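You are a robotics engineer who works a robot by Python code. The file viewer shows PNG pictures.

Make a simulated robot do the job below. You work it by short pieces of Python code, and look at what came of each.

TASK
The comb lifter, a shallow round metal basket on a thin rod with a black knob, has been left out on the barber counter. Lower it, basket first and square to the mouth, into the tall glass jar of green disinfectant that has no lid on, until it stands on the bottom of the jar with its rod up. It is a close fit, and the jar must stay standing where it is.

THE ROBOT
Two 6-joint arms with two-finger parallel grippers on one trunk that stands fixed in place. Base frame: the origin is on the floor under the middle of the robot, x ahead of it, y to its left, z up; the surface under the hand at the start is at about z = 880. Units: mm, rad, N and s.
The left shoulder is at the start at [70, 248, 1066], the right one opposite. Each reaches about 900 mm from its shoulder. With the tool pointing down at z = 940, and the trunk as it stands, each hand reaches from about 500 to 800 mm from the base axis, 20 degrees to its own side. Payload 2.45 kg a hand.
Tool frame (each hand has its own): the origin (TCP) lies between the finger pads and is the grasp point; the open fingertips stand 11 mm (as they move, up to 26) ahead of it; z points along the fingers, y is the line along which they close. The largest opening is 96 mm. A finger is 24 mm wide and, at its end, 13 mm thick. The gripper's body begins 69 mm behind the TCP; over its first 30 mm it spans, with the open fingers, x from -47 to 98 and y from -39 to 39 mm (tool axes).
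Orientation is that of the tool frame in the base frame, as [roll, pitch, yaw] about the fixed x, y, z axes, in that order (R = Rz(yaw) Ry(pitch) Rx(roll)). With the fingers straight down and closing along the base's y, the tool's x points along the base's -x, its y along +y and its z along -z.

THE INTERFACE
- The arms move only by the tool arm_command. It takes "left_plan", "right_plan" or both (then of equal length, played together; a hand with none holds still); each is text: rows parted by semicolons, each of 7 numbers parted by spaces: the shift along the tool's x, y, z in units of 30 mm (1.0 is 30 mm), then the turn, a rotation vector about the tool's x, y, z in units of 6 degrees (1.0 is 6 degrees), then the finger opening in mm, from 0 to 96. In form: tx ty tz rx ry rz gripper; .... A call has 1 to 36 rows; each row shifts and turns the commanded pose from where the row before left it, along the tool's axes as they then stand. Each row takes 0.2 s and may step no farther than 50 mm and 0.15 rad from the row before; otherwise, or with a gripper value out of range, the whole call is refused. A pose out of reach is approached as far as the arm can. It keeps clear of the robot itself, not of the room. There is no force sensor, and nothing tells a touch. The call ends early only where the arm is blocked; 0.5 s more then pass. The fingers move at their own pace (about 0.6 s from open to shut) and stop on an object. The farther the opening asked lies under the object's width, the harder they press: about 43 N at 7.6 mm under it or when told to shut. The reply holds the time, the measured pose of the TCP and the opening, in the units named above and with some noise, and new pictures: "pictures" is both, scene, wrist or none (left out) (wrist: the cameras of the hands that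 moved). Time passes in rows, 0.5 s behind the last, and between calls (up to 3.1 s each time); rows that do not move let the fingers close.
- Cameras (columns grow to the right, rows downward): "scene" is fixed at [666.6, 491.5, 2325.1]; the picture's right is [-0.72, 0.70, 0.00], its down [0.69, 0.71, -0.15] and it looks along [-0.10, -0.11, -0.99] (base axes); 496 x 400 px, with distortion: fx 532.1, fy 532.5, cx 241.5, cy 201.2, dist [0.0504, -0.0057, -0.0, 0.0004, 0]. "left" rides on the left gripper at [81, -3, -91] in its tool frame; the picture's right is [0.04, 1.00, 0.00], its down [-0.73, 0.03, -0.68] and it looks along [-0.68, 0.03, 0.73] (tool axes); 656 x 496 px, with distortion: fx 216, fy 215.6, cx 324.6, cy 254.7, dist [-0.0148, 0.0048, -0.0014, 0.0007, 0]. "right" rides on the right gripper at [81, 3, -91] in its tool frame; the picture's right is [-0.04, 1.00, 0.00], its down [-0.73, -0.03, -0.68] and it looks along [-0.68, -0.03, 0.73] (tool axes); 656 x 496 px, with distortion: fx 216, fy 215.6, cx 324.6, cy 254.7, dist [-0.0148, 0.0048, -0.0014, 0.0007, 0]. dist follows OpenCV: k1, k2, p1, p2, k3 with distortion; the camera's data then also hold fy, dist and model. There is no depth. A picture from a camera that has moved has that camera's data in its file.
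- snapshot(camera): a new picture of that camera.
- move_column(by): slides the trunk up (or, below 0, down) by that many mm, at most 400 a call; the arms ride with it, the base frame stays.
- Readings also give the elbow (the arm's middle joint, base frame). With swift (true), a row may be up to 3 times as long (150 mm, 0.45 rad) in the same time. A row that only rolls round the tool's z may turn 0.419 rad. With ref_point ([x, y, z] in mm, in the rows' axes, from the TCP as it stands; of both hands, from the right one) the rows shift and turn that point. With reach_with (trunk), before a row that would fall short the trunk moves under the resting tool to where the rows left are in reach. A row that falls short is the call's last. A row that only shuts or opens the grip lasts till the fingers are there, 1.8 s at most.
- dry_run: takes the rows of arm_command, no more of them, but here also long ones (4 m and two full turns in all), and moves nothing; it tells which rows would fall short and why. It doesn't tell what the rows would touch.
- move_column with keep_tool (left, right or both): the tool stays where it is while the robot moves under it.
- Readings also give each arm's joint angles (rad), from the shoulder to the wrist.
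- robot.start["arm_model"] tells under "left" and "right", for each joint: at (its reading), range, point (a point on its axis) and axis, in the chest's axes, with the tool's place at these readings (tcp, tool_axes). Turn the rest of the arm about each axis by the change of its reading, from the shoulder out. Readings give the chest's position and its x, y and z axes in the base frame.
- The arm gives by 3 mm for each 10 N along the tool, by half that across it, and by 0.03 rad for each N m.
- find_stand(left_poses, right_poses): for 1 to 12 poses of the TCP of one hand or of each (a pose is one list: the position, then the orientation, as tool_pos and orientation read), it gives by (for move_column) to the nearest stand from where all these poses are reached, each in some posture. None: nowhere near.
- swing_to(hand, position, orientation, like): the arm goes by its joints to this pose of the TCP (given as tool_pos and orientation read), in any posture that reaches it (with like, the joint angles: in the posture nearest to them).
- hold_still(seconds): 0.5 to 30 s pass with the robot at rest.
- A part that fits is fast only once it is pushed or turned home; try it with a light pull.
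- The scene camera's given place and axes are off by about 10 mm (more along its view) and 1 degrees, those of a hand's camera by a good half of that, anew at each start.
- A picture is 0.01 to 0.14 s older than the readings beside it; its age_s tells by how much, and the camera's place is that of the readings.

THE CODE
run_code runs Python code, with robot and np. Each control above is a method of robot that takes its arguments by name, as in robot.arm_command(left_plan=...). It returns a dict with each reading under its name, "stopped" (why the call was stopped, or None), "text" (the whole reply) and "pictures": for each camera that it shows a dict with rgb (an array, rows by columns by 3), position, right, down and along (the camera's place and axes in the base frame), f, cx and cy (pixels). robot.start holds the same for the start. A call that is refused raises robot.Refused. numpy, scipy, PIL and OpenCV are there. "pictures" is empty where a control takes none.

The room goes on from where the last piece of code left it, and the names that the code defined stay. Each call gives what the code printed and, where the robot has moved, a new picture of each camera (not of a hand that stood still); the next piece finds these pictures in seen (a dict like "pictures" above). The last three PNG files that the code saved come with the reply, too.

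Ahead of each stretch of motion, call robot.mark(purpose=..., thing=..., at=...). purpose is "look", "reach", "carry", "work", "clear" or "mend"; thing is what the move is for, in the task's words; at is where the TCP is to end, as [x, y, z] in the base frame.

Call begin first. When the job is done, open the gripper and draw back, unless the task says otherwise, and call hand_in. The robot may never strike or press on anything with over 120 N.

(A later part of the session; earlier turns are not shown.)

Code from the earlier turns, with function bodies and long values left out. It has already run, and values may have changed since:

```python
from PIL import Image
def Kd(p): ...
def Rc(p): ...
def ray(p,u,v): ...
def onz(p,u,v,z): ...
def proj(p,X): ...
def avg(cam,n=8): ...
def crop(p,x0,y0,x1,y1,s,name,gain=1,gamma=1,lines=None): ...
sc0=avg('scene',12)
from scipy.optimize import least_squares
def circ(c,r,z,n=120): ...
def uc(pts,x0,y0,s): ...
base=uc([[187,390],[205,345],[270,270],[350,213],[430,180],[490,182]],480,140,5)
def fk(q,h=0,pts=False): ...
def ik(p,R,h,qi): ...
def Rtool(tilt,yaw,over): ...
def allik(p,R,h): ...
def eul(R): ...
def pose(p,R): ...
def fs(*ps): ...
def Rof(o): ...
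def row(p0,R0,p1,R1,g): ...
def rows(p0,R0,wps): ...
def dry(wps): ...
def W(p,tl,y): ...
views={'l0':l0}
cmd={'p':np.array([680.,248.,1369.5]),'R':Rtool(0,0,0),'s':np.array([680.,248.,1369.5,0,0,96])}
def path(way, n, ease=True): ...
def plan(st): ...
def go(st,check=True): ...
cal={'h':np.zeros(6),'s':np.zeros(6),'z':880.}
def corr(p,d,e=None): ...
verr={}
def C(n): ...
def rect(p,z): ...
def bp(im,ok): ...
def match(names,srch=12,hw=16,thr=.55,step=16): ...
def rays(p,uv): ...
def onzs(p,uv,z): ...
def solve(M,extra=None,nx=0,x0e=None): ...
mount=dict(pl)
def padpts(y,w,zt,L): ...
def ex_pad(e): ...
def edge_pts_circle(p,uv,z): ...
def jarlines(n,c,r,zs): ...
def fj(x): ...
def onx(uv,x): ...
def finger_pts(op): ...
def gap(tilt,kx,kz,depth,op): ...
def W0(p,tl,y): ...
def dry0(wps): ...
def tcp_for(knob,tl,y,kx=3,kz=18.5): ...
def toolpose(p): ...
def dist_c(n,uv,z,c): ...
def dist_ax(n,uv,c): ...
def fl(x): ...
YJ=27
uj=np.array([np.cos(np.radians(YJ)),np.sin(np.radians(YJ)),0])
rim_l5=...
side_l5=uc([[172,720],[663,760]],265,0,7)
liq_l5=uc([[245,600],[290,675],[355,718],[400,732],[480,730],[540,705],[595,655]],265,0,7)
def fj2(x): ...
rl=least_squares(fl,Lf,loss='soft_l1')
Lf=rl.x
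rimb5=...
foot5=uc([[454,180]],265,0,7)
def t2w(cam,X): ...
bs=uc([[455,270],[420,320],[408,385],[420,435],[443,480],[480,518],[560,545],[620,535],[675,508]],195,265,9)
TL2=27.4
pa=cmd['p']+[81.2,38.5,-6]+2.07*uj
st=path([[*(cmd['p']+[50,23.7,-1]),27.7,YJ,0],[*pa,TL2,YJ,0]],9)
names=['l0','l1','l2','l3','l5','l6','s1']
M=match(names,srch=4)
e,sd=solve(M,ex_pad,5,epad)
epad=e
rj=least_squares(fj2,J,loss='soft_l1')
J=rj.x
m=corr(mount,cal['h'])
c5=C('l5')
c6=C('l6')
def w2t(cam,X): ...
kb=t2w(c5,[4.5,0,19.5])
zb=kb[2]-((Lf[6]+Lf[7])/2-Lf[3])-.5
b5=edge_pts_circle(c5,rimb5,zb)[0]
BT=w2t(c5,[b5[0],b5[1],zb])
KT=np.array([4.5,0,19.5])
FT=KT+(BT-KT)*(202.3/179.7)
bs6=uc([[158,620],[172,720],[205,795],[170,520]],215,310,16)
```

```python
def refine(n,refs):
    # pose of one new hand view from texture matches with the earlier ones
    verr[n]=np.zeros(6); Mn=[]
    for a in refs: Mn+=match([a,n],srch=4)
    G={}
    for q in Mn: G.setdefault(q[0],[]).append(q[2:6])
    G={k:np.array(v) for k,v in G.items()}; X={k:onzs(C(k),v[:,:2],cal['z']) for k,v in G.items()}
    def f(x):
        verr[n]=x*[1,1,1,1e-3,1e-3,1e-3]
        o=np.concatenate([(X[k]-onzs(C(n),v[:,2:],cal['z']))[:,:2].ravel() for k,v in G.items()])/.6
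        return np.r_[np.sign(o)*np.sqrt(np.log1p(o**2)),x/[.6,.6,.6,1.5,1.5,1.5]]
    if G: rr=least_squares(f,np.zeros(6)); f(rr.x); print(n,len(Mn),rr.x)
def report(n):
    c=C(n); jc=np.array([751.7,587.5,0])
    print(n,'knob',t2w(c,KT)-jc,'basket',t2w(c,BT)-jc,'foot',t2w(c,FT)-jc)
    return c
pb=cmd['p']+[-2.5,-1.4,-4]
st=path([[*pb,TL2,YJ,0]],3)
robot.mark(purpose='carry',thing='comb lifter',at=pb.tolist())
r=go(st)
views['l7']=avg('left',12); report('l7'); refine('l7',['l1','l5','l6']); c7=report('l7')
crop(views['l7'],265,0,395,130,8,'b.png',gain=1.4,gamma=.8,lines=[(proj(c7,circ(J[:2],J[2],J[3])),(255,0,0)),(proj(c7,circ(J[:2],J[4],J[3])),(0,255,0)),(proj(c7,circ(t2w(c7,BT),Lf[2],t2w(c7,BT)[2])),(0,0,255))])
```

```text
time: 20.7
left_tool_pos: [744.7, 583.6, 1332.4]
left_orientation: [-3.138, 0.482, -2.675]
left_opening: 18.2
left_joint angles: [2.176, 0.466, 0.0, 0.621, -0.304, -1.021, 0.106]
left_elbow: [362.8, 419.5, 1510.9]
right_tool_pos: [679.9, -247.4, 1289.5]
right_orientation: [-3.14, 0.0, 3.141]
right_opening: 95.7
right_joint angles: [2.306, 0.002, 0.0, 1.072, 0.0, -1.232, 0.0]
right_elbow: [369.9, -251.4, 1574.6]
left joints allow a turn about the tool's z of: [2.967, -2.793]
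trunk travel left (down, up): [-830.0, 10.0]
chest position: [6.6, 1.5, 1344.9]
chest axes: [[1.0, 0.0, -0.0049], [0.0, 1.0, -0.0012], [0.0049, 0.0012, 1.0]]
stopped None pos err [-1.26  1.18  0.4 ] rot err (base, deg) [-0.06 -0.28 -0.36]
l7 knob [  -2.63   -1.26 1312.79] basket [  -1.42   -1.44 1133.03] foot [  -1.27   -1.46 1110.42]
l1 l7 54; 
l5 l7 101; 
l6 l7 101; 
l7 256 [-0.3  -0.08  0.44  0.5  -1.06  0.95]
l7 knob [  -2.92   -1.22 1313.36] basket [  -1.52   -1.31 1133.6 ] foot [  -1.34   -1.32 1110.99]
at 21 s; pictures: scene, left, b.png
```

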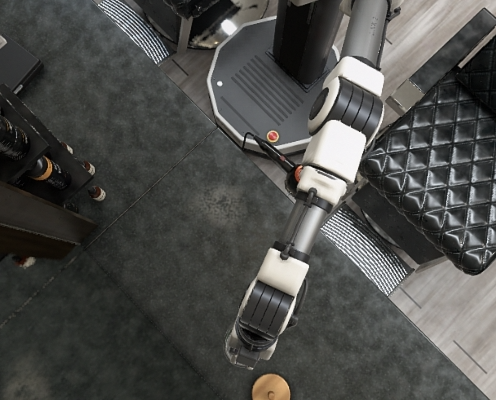

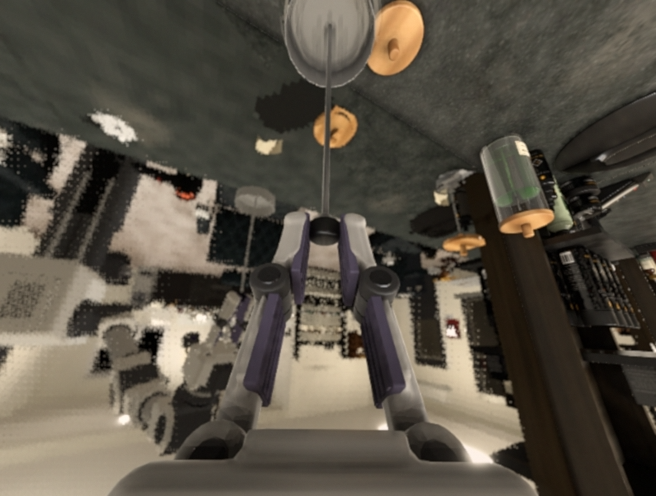

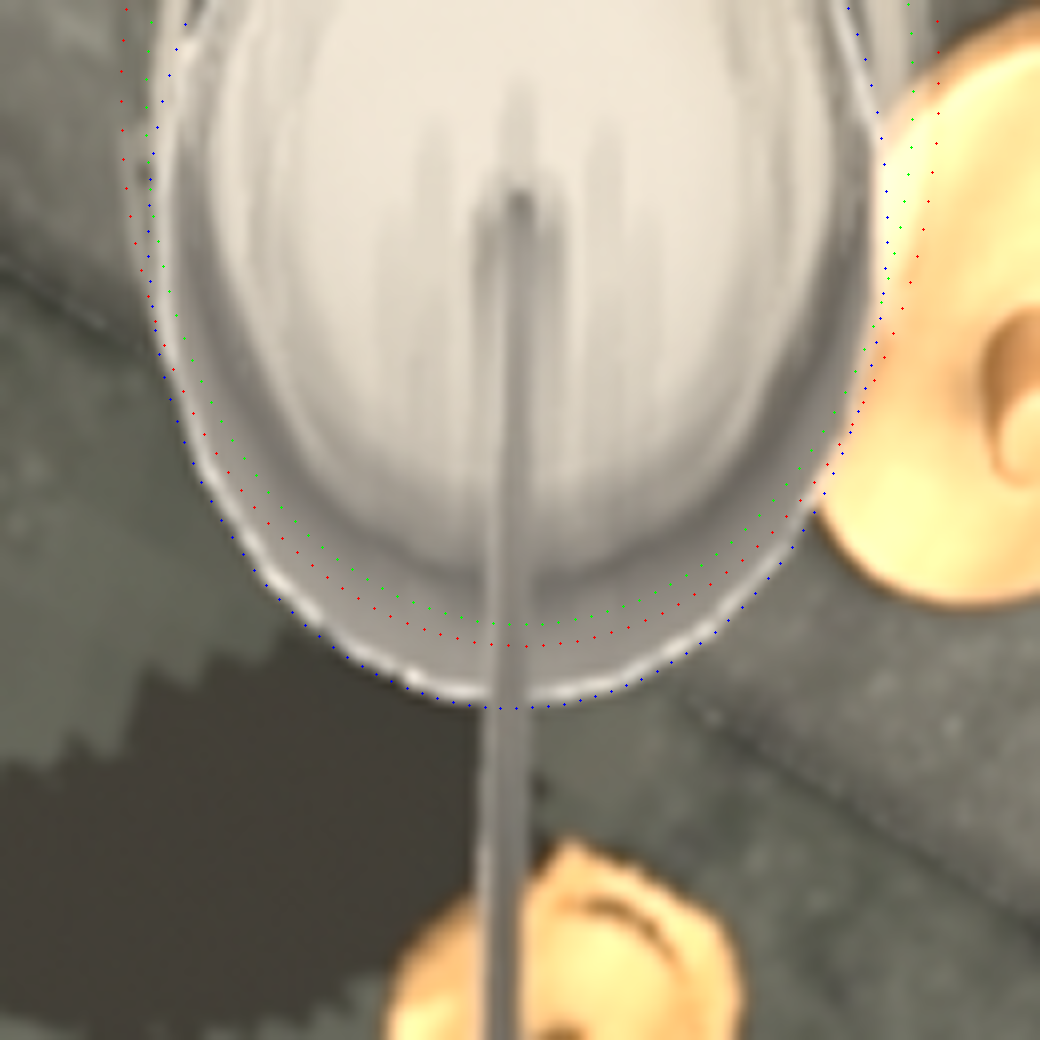

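```python
views['l7b']=avg('left',6); print(toolpose(views['l7'])[0],toolpose(views['l7b'])[0]); report('l7b')
p=cmd['p'].copy()
st=np.array([[p[0]+dx,p[1]+dy,p[2]+dz,TL2,YJ,0] for dx,dy,dz in((.6,.7,-.7),(1,1.1,-2),(1,1.1,-4),(1,1.1,-6.5),(1,1.1,-9.5),(1,1.1,-13),(1,1.1,-17),(1,1.1,-22),(1,1.1,-27),(1,1.1,-31))])
robot.mark(purpose='carry',thing='comb lifter',at=st[-1,:3].tolist())
r=go(st)
views['l8']=avg('left',12); refine('l8',['l1','l5','l6']); c8=report('l8')
def ov(n): 
    c=C(n); return [(proj(c,circ(J[:2],J[2],J[3])),(255,0,0)),(proj(c,circ(J[:2],J[4],J[3])),(0,255,0)),(proj(c,circ(t2w(c,BT),Lf[2],t2w(c,BT)[2])),(0,0,255))]
crop(views['l8'],265,0,395,130,8,'b.png',gain=1.4,gamma=.8,lines=ov('l8'))
```

```text
[ 744.58  584.03 1332.17] [ 744.58  584.03 1332.17]
l7b knob [  -2.63   -1.26 1312.79] basket [  -1.42   -1.44 1133.03] foot [  -1.27   -1.46 1110.42]
time: 23.7
left_tool_pos: [745.0, 584.5, 1302.4]
left_orientation: [-3.138, 0.482, -2.675]
left_opening: 18.2
left_joint angles: [2.169, 0.478, 0.0, 0.705, -0.321, -0.932, 0.126]
left_elbow: [365.1, 421.8, 1506.8]
right_tool_pos: [679.9, -247.3, 1289.5]
right_orientation: [-3.14, 0.0, 3.141]
right_opening: 95.7
right_joint angles: [2.306, 0.002, 0.0, 1.072, 0.0, -1.23, 0.0]
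right_elbow: [369.9, -251.4, 1574.6]
left joints allow a turn about the tool's z of: [3.142, -2.793]
trunk travel left (down, up): [-830.0, 10.0]
chest position: [6.3, 1.3, 1343.2]
chest axes: [[1.0, 0.0, -0.0049], [0.0, 1.0, -0.0013], [0.0049, 0.0013, 1.0]]
stopped None pos err [-1.96  0.98  1.4 ] rot err (base, deg) [-0.06 -0.28 -0.36]
l1 l8 56; 
l5 l8 104; 
l6 l8 99; 
l8 259 [-0.01 -0.09 -0.12 -0.97 -1.02  0.21]
l8 knob [  -2.77   -0.25 1281.31] basket [  -1.47   -0.44 1101.55] foot [  -1.31   -0.46 1078.94]
at 24 s; pictures: scene, left, b.png
```

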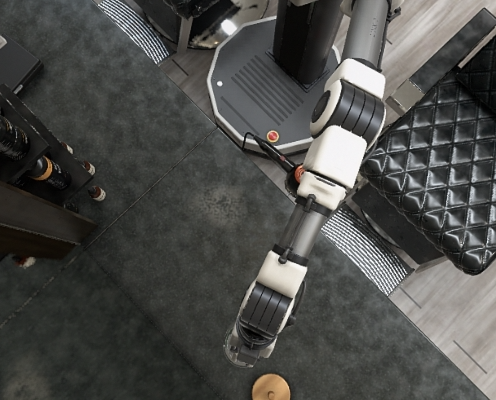

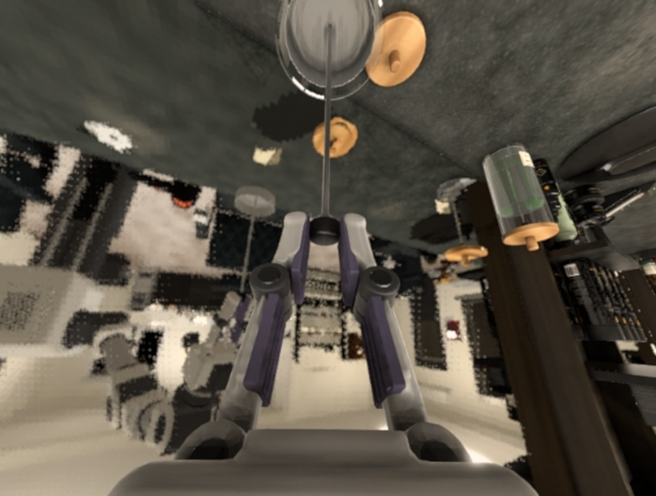

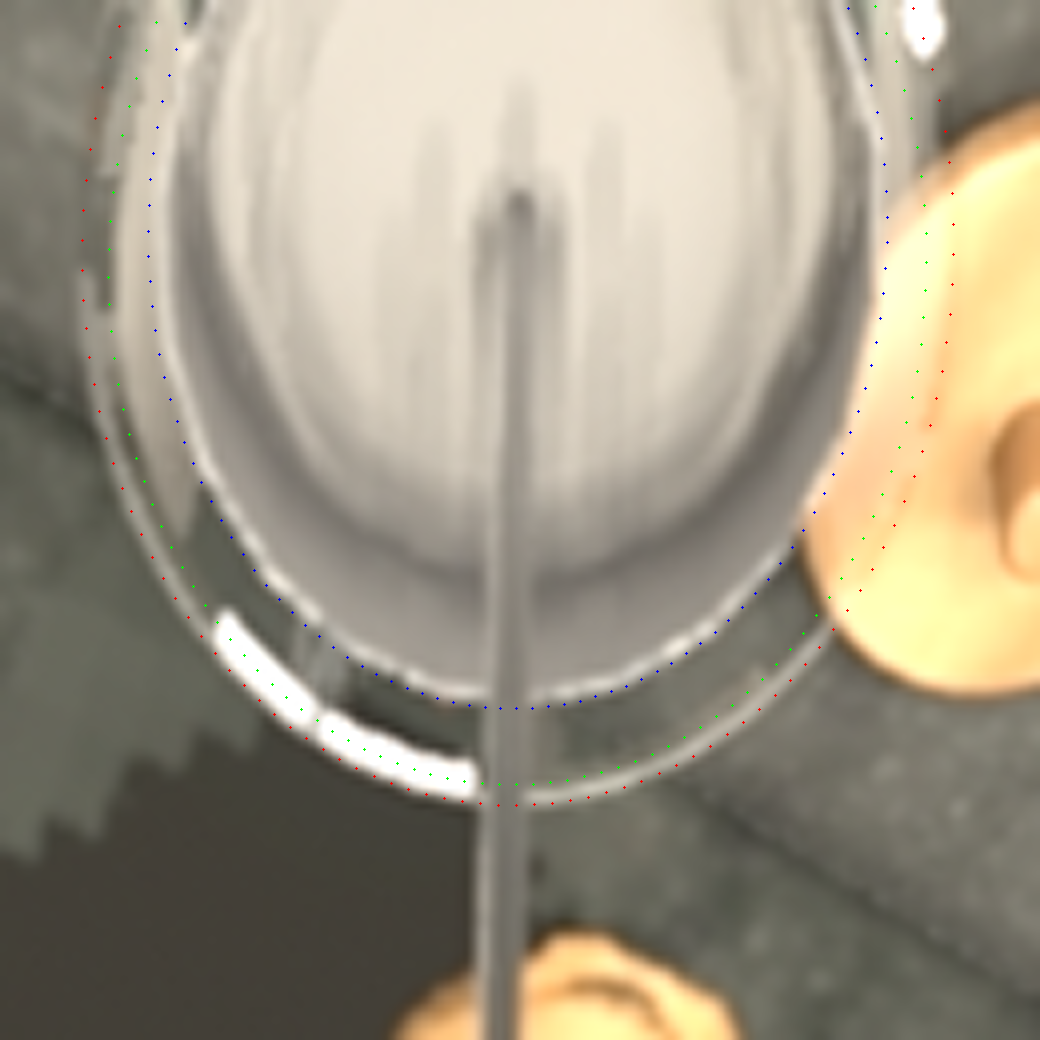

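```python
gb=uc([[213,400],[240,330],[300,268],[380,222],[460,198],[510,193]],480,140,5)
for z in(881,885,889,893,897): print(z,dist_c('l0',gb,z,J[:2]),dist_c('l0',base,z,J[:2]))
p=cmd['p'].copy(); pc=p+[1.5,.5,-168]
st=path([[*(p+[1.2,.4,-25]),TL2,YJ,0],[*pc,TL2,YJ,0]],20)
robot.mark(purpose='carry',thing='comb lifter',at=pc.tolist())
r=go(st)
views['l9']=avg('left',12); refine('l9',['l1','l5','l6','l8']); c9=report('l9')
crop(views['l9'],215,0,435,300,4,'a.png',gain=1.4,gamma=.8)
crop(views['l9'],215,0,435,300,4,'b.png',gain=1.4,gamma=.8,lines=ov('l9'))
```

```text
881 [38.22 33.91 33.9  34.87 37.61 41.07] [43.99 41.9  40.93 42.62 44.11 42.33]
885 [39.64 38.01 38.6  38.67 39.53 41.45] [46.32 45.6  45.55 46.75 47.03 43.66]
889 [41.64 42.26 43.31 42.68 41.97 42.46] [49.03 49.48 50.17 50.96 50.25 45.52]
893 [44.12 46.61 48.02 46.84 44.83 44.06] [52.06 53.5  54.79 55.25 53.7  47.84]
897 [47.02 51.05 52.73 51.12 48.05 46.18] [55.36 57.62 59.41 59.6  57.36 50.55]
time: 28.0
left_tool_pos: [746.8, 583.3, 1131.4]
left_orientation: [-3.138, 0.482, -2.675]
left_opening: 18.2
left_joint angles: [1.953, 0.501, 0.0, 0.834, -0.272, -0.6, 0.14]
left_elbow: [384.0, 427.1, 1439.7]
right_tool_pos: [680.1, -247.4, 1289.5]
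right_orientation: [-3.14, 0.0, 3.141]
right_opening: 95.7
right_joint angles: [2.306, 0.002, 0.0, 1.072, 0.0, -1.23, 0.0]
right_elbow: [369.9, -251.4, 1574.6]
left joints allow a turn about the tool's z of: [3.142, -2.793]
trunk travel left (down, up): [-830.0, 10.0]
chest position: [6.5, 1.3, 1343.2]
chest axes: [[1.0, 0.0, -0.0051], [0.0, 1.0, -0.0012], [0.0051, 0.0012, 1.0]]
stopped None pos err [-1.66 -0.72 -1.6 ] rot err (base, deg) [-0.06 -0.28 -0.36]
l1 l9 69; 
l5 l9 107; 
l6 l9 88; 
l8 l9 95; 
l9 359 [ 0.27 -1.03 -0.13 -0.7   0.02  0.38]
l9 knob [  -0.41    0.02 1114.76] basket [  1.01  -0.26 934.99] foot [  1.19  -0.3  912.38]
at 28 s; pictures: scene, left, a.png, b.png
```

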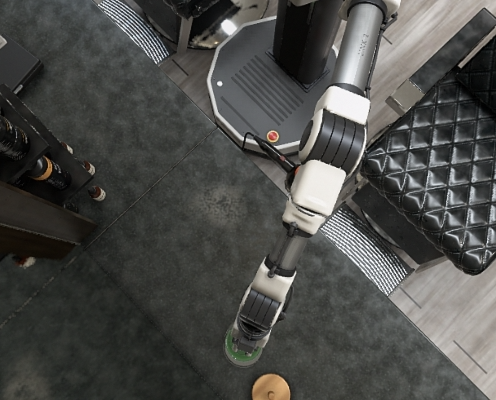

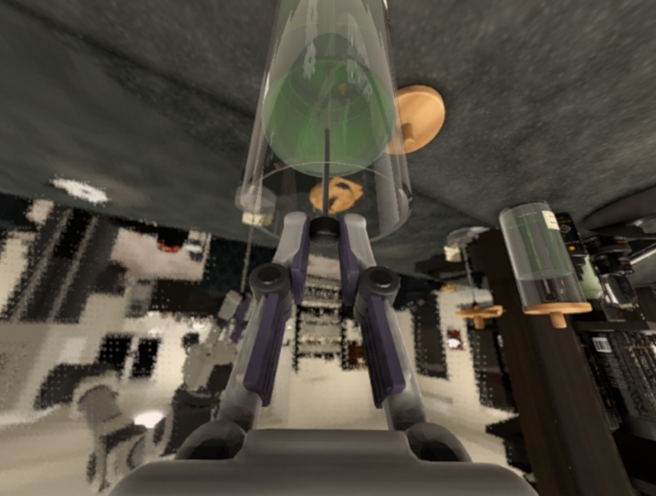

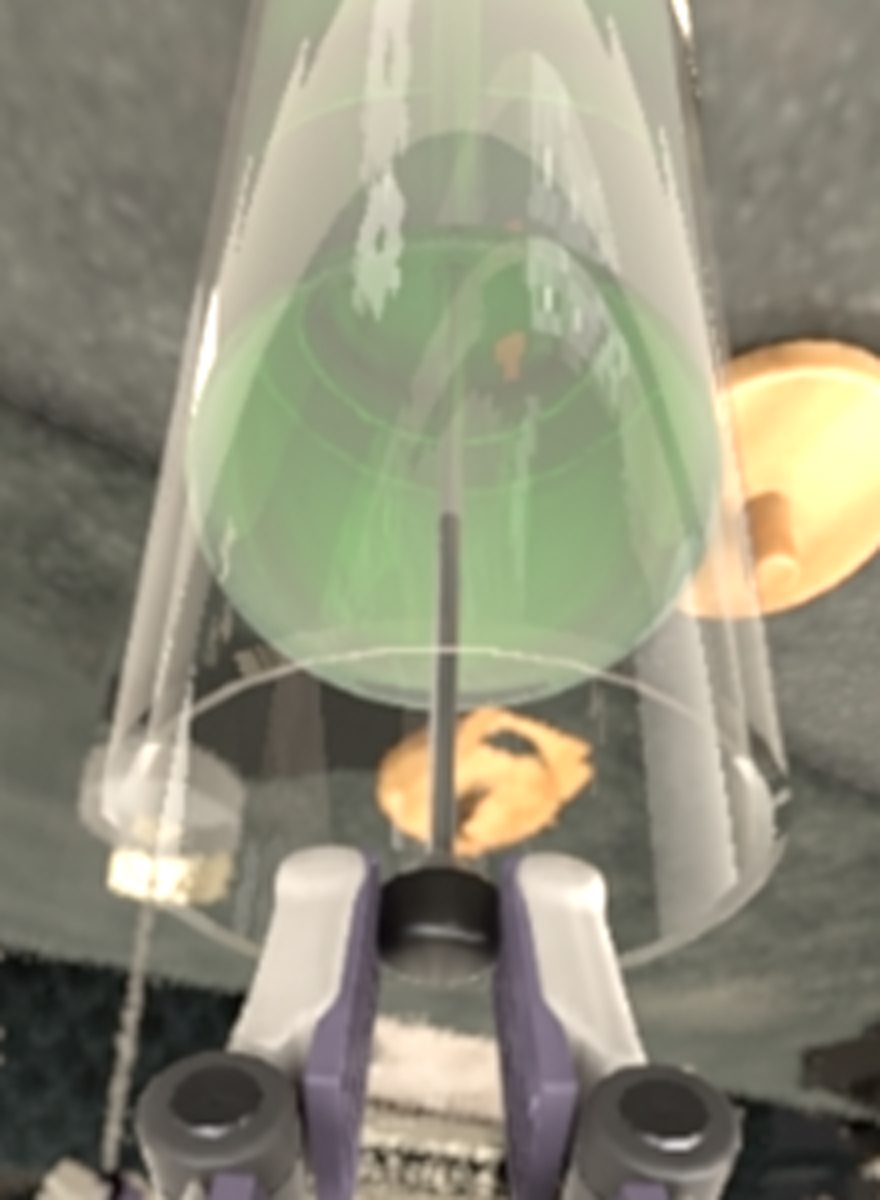

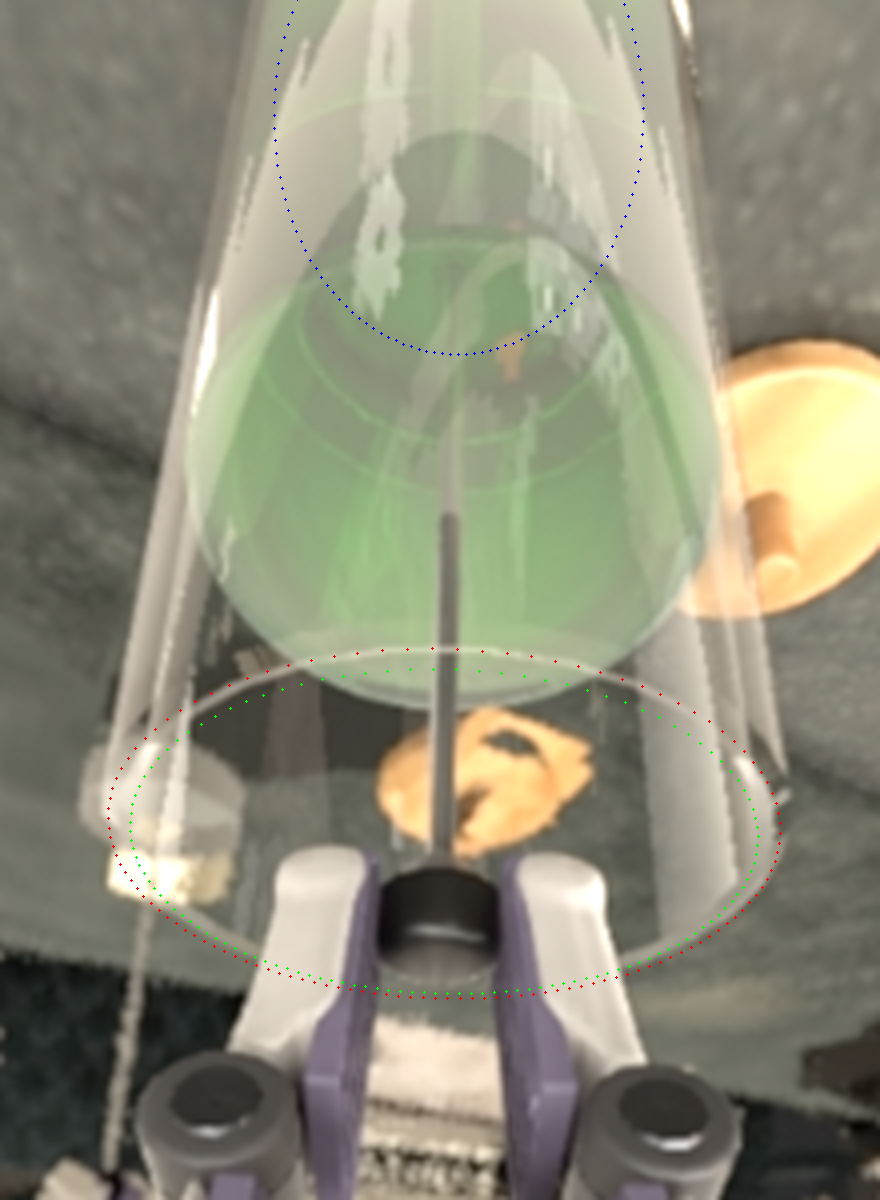

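```python
p=cmd['p'].copy()
st=np.array([[p[0],p[1],p[2]-dz,TL2,YJ,0] for dz in(2,6,11,15.5,19,21.5,23.3,24.7,26)])
robot.mark(purpose='carry',thing='comb lifter',at=st[-1,:3].tolist())
r=go(st)
views['l10']=avg('left',12); refine('l10',['l1','l5','l8','l9']); c10=report('l10')
crop(views['l10'],215,30,435,330,4,'b.png',gain=1.4,gamma=.8,lines=ov('l10'))
a=np.hstack([views[n]['rgb'][190:270,285:365] for n in('l9','l10')]); crop({'rgb':a},0,0,160,80,8,'c.png',gain=1.6,gamma=.7)
```

```text
time: 30.0
left_tool_pos: [745.5, 583.8, 1111.0]
left_orientation: [-3.136, 0.484, -2.675]
left_opening: 18.2
left_joint angles: [1.909, 0.501, 0.0, 0.831, -0.25, -0.562, 0.129]
left_elbow: [389.6, 427.4, 1422.4]
right_tool_pos: [679.4, -247.8, 1289.8]
right_orientation: [3.141, 0.0, 3.141]
right_opening: 95.7
right_joint angles: [2.306, 0.002, 0.0, 1.072, 0.0, -1.23, 0.0]
right_elbow: [369.9, -251.4, 1574.6]
left joints allow a turn about the tool's z of: [3.142, -2.793]
trunk travel left (down, up): [-830.0, 10.0]
chest position: [6.2, 1.4, 1345.1]
chest axes: [[1.0, 0.0, -0.0045], [0.0, 1.0, -0.0008], [0.0045, 0.0008, 1.0]]
stopped None pos err [-2.96 -0.22  4.  ] rot err (base, deg) [-0.1  -0.42 -0.41]
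l1 l10 73; 
l5 l10 110; 
l8 l10 94; 
l9 l10 124; 
l10 401 [ 1.5  -0.41  1.17 -0.26  1.16  0.49]
l10 knob [  -1.6    -0.64 1090.6 ] basket [ -0.04  -0.75 910.83] foot [  0.16  -0.76 888.23]
at 30 s; pictures: scene, left, b.png, c.png
```

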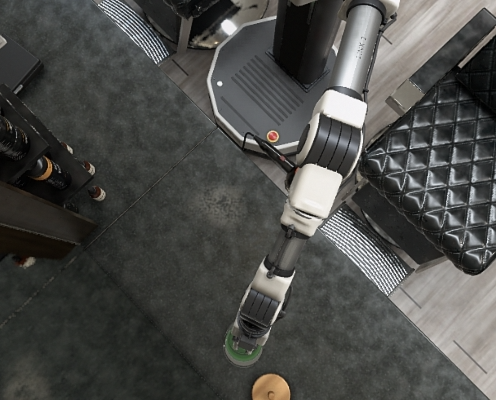

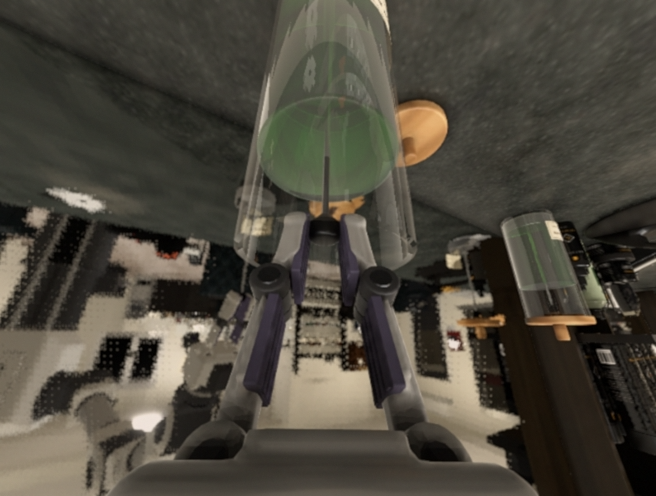

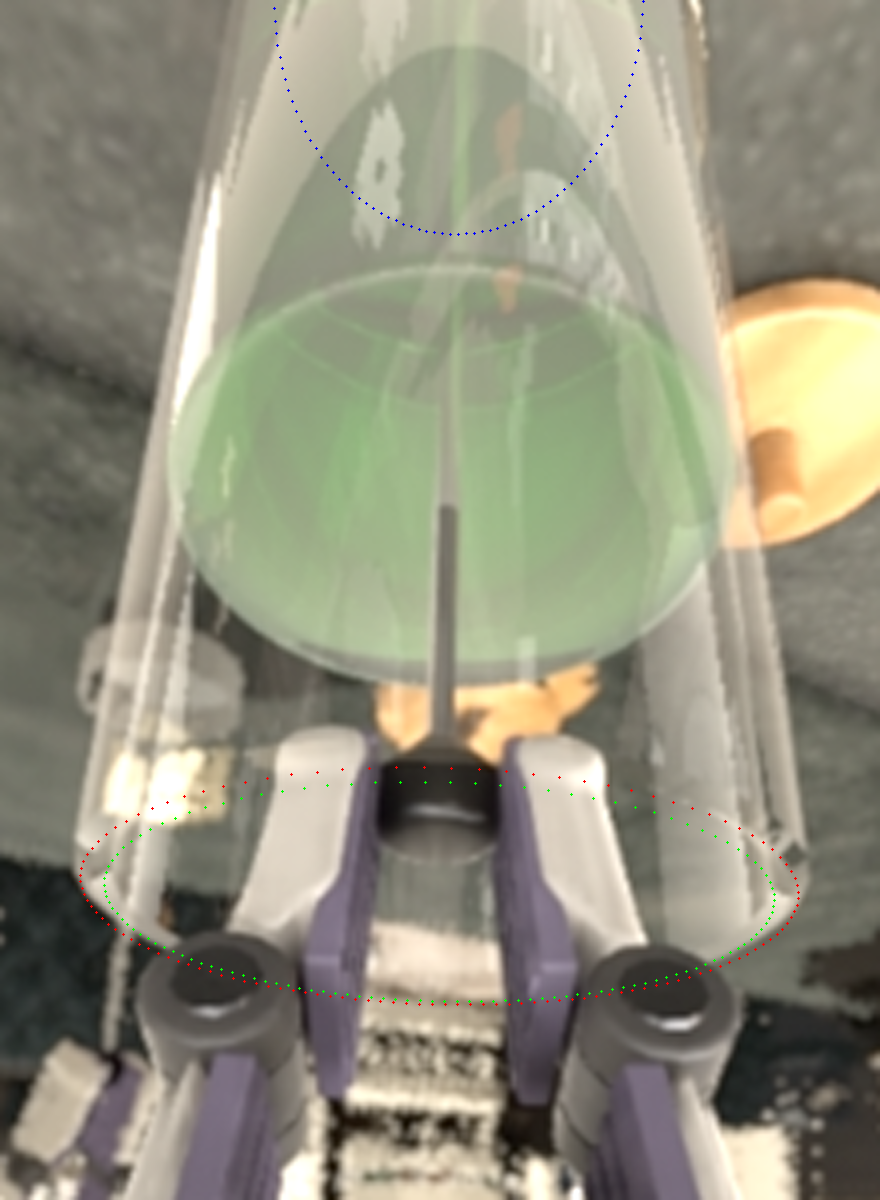

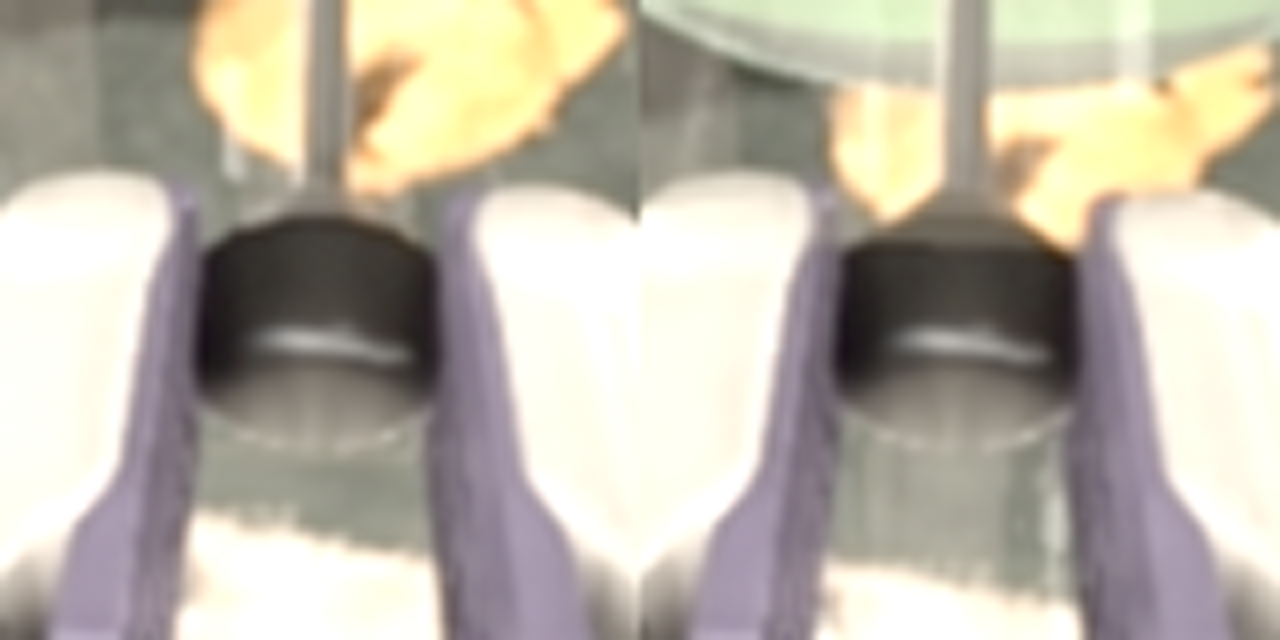

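```python
p=cmd['p'].copy()
st=np.array([[p[0],p[1],p[2]+1.5,TL2,YJ,27],[p[0],p[1],p[2]+1.8,TL2,YJ,27],[p[0],p[1],p[2]+2,TL2,YJ,27]]+
            [[p[0],p[1],p[2]+dz,TL2,YJ,27] for dz in(5,12,22,35)]+
            [[*(p+[0,0,dz]-b*uj),TL2,YJ,g] for dz,b,g in((50,4,32),(66,14,50),(80,30,70),(91,50,90),(98,68,96),(101,79,96),(102,83,96))])
robot.mark(purpose='clear',thing='comb lifter',at=st[-1,:3].tolist())
r=go(st)
views['l11']=avg('left',12); views['s11']=avg('scene',12); refine('l11',['l1','l5','l8','l9']); c11=C('l11')
jc=np.array([751.7,587.5])
ln=[(proj(c11,circ(J[:2],J[2],J[3])),(255,0,0)),(proj(c11,circ(jc+[-1,-.7],8.3,1095.1,30)),(0,255,0))]
crop(views['l11'],255,60,395,240,6,'a.png',gain=1.4,gamma=.8,lines=ln)
crop(views['s11'],215,310,275,375,16,'b.png',gain=1.8,lines=jarlines('s11',J[:2],J[2],(880,J[3])))
d=np.abs(views['s11']['rgb']-sc0['rgb']).mean(2); Image.fromarray(np.clip(d*6,0,255).astype(np.uint8)).resize((992,800)).save('c.png')
```

```text
time: 34.1
left_tool_pos: [672.4, 546.9, 1208.6]
left_orientation: [-3.137, 0.48, -2.665]
left_opening: 96.1
left_joint angles: [2.365, 0.572, 0.0, 1.368, -0.792, -0.531, 0.572]
left_elbow: [314.8, 452.7, 1548.9]
right_tool_pos: [679.7, -247.2, 1289.5]
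right_orientation: [-3.14, 0.0, 3.141]
right_opening: 95.7
right_joint angles: [2.304, 0.0, 0.0, 1.07, 0.0, -1.232, 0.0]
right_elbow: [371.3, -249.8, 1573.6]
left joints allow a turn about the tool's z of: [3.491, -2.443]
trunk travel left (down, up): [-830.0, 10.0]
chest position: [6.3, 1.9, 1345.0]
chest axes: [[1.0, 0.0, -0.0046], [0.0, 1.0, -0.0012], [0.0046, 0.0012, 1.0]]
stopped None pos err [-2.1   0.56 -0.4 ] rot err (base, deg) [-0.16 -0.2   0.19]
l1 l11 109; 
l5 l11 159; 
l8 l11 111; 
l9 l11 116; 
l11 495 [-0.25 -0.49  0.75 -0.59  0.01  1.49]
at 34 s; pictures: scene, left, a.png, b.png, c.png
```

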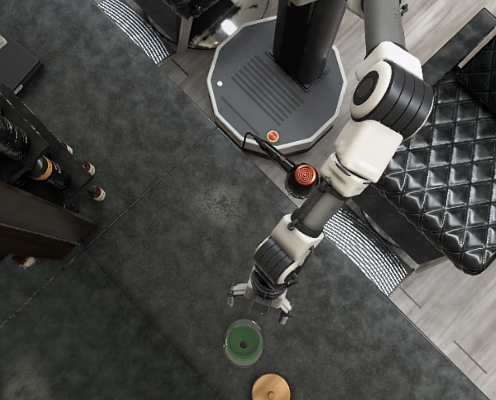

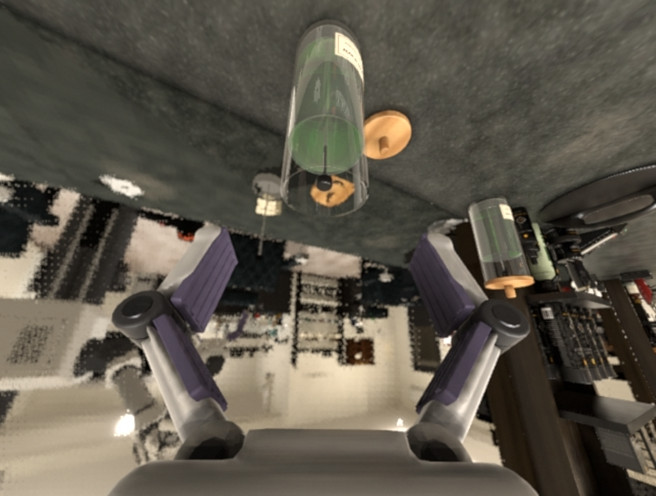

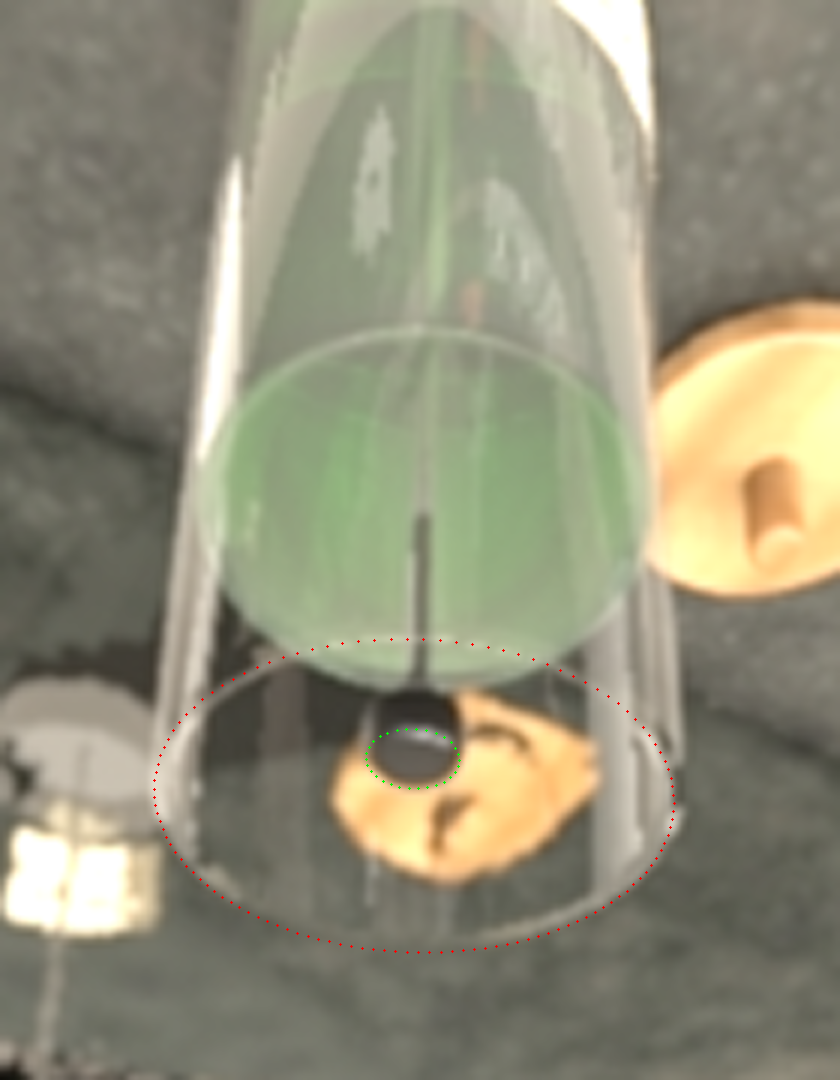

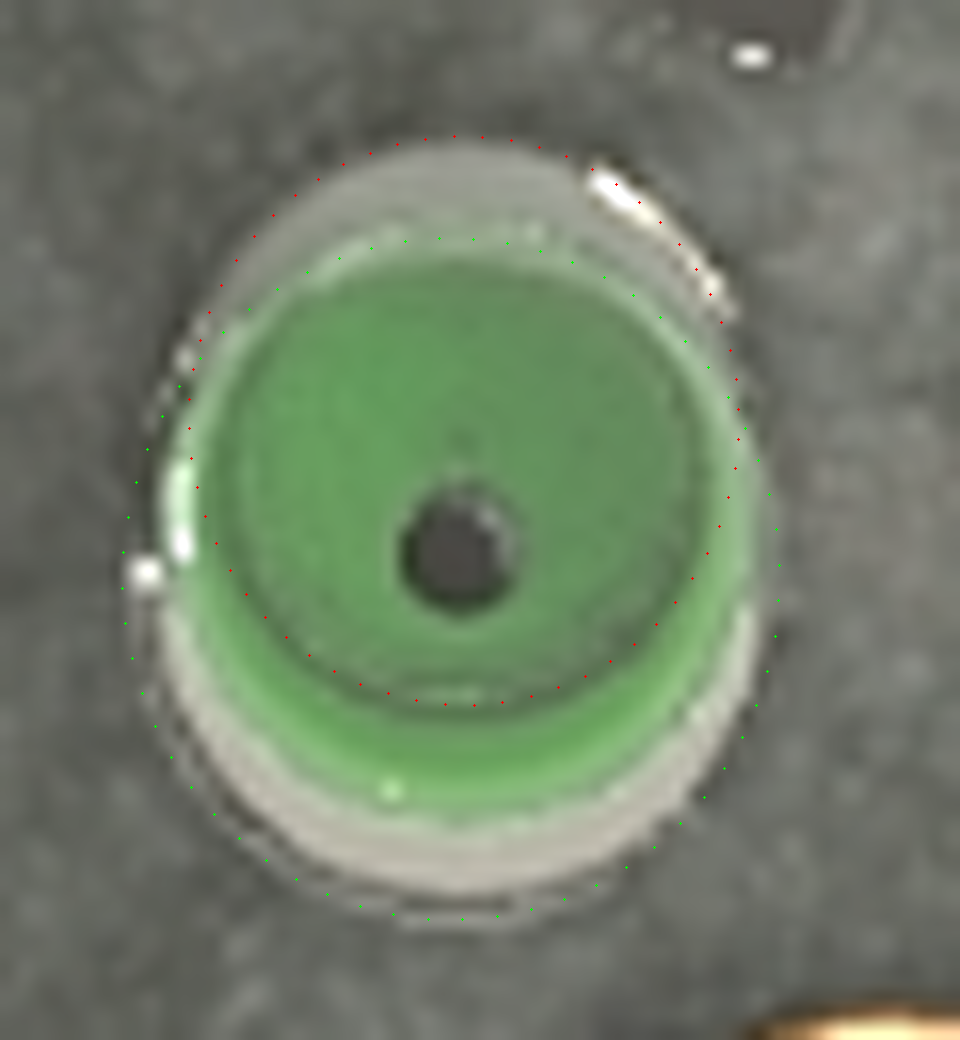

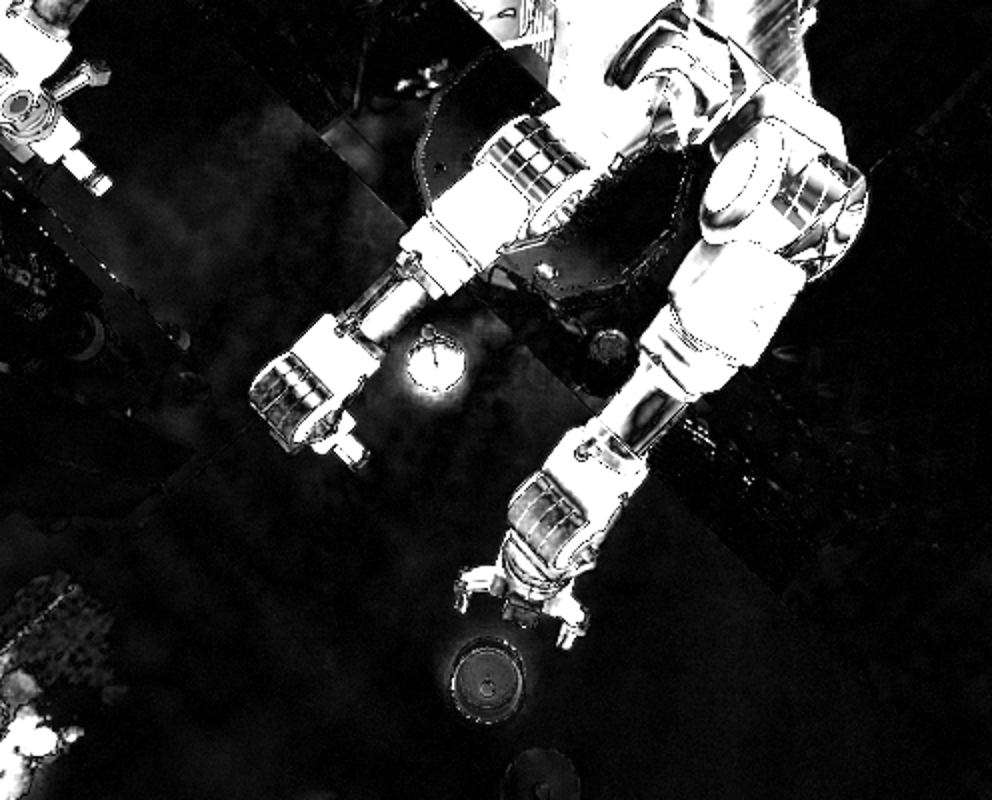

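Request:
hand_in()

```text
Handed in.
```

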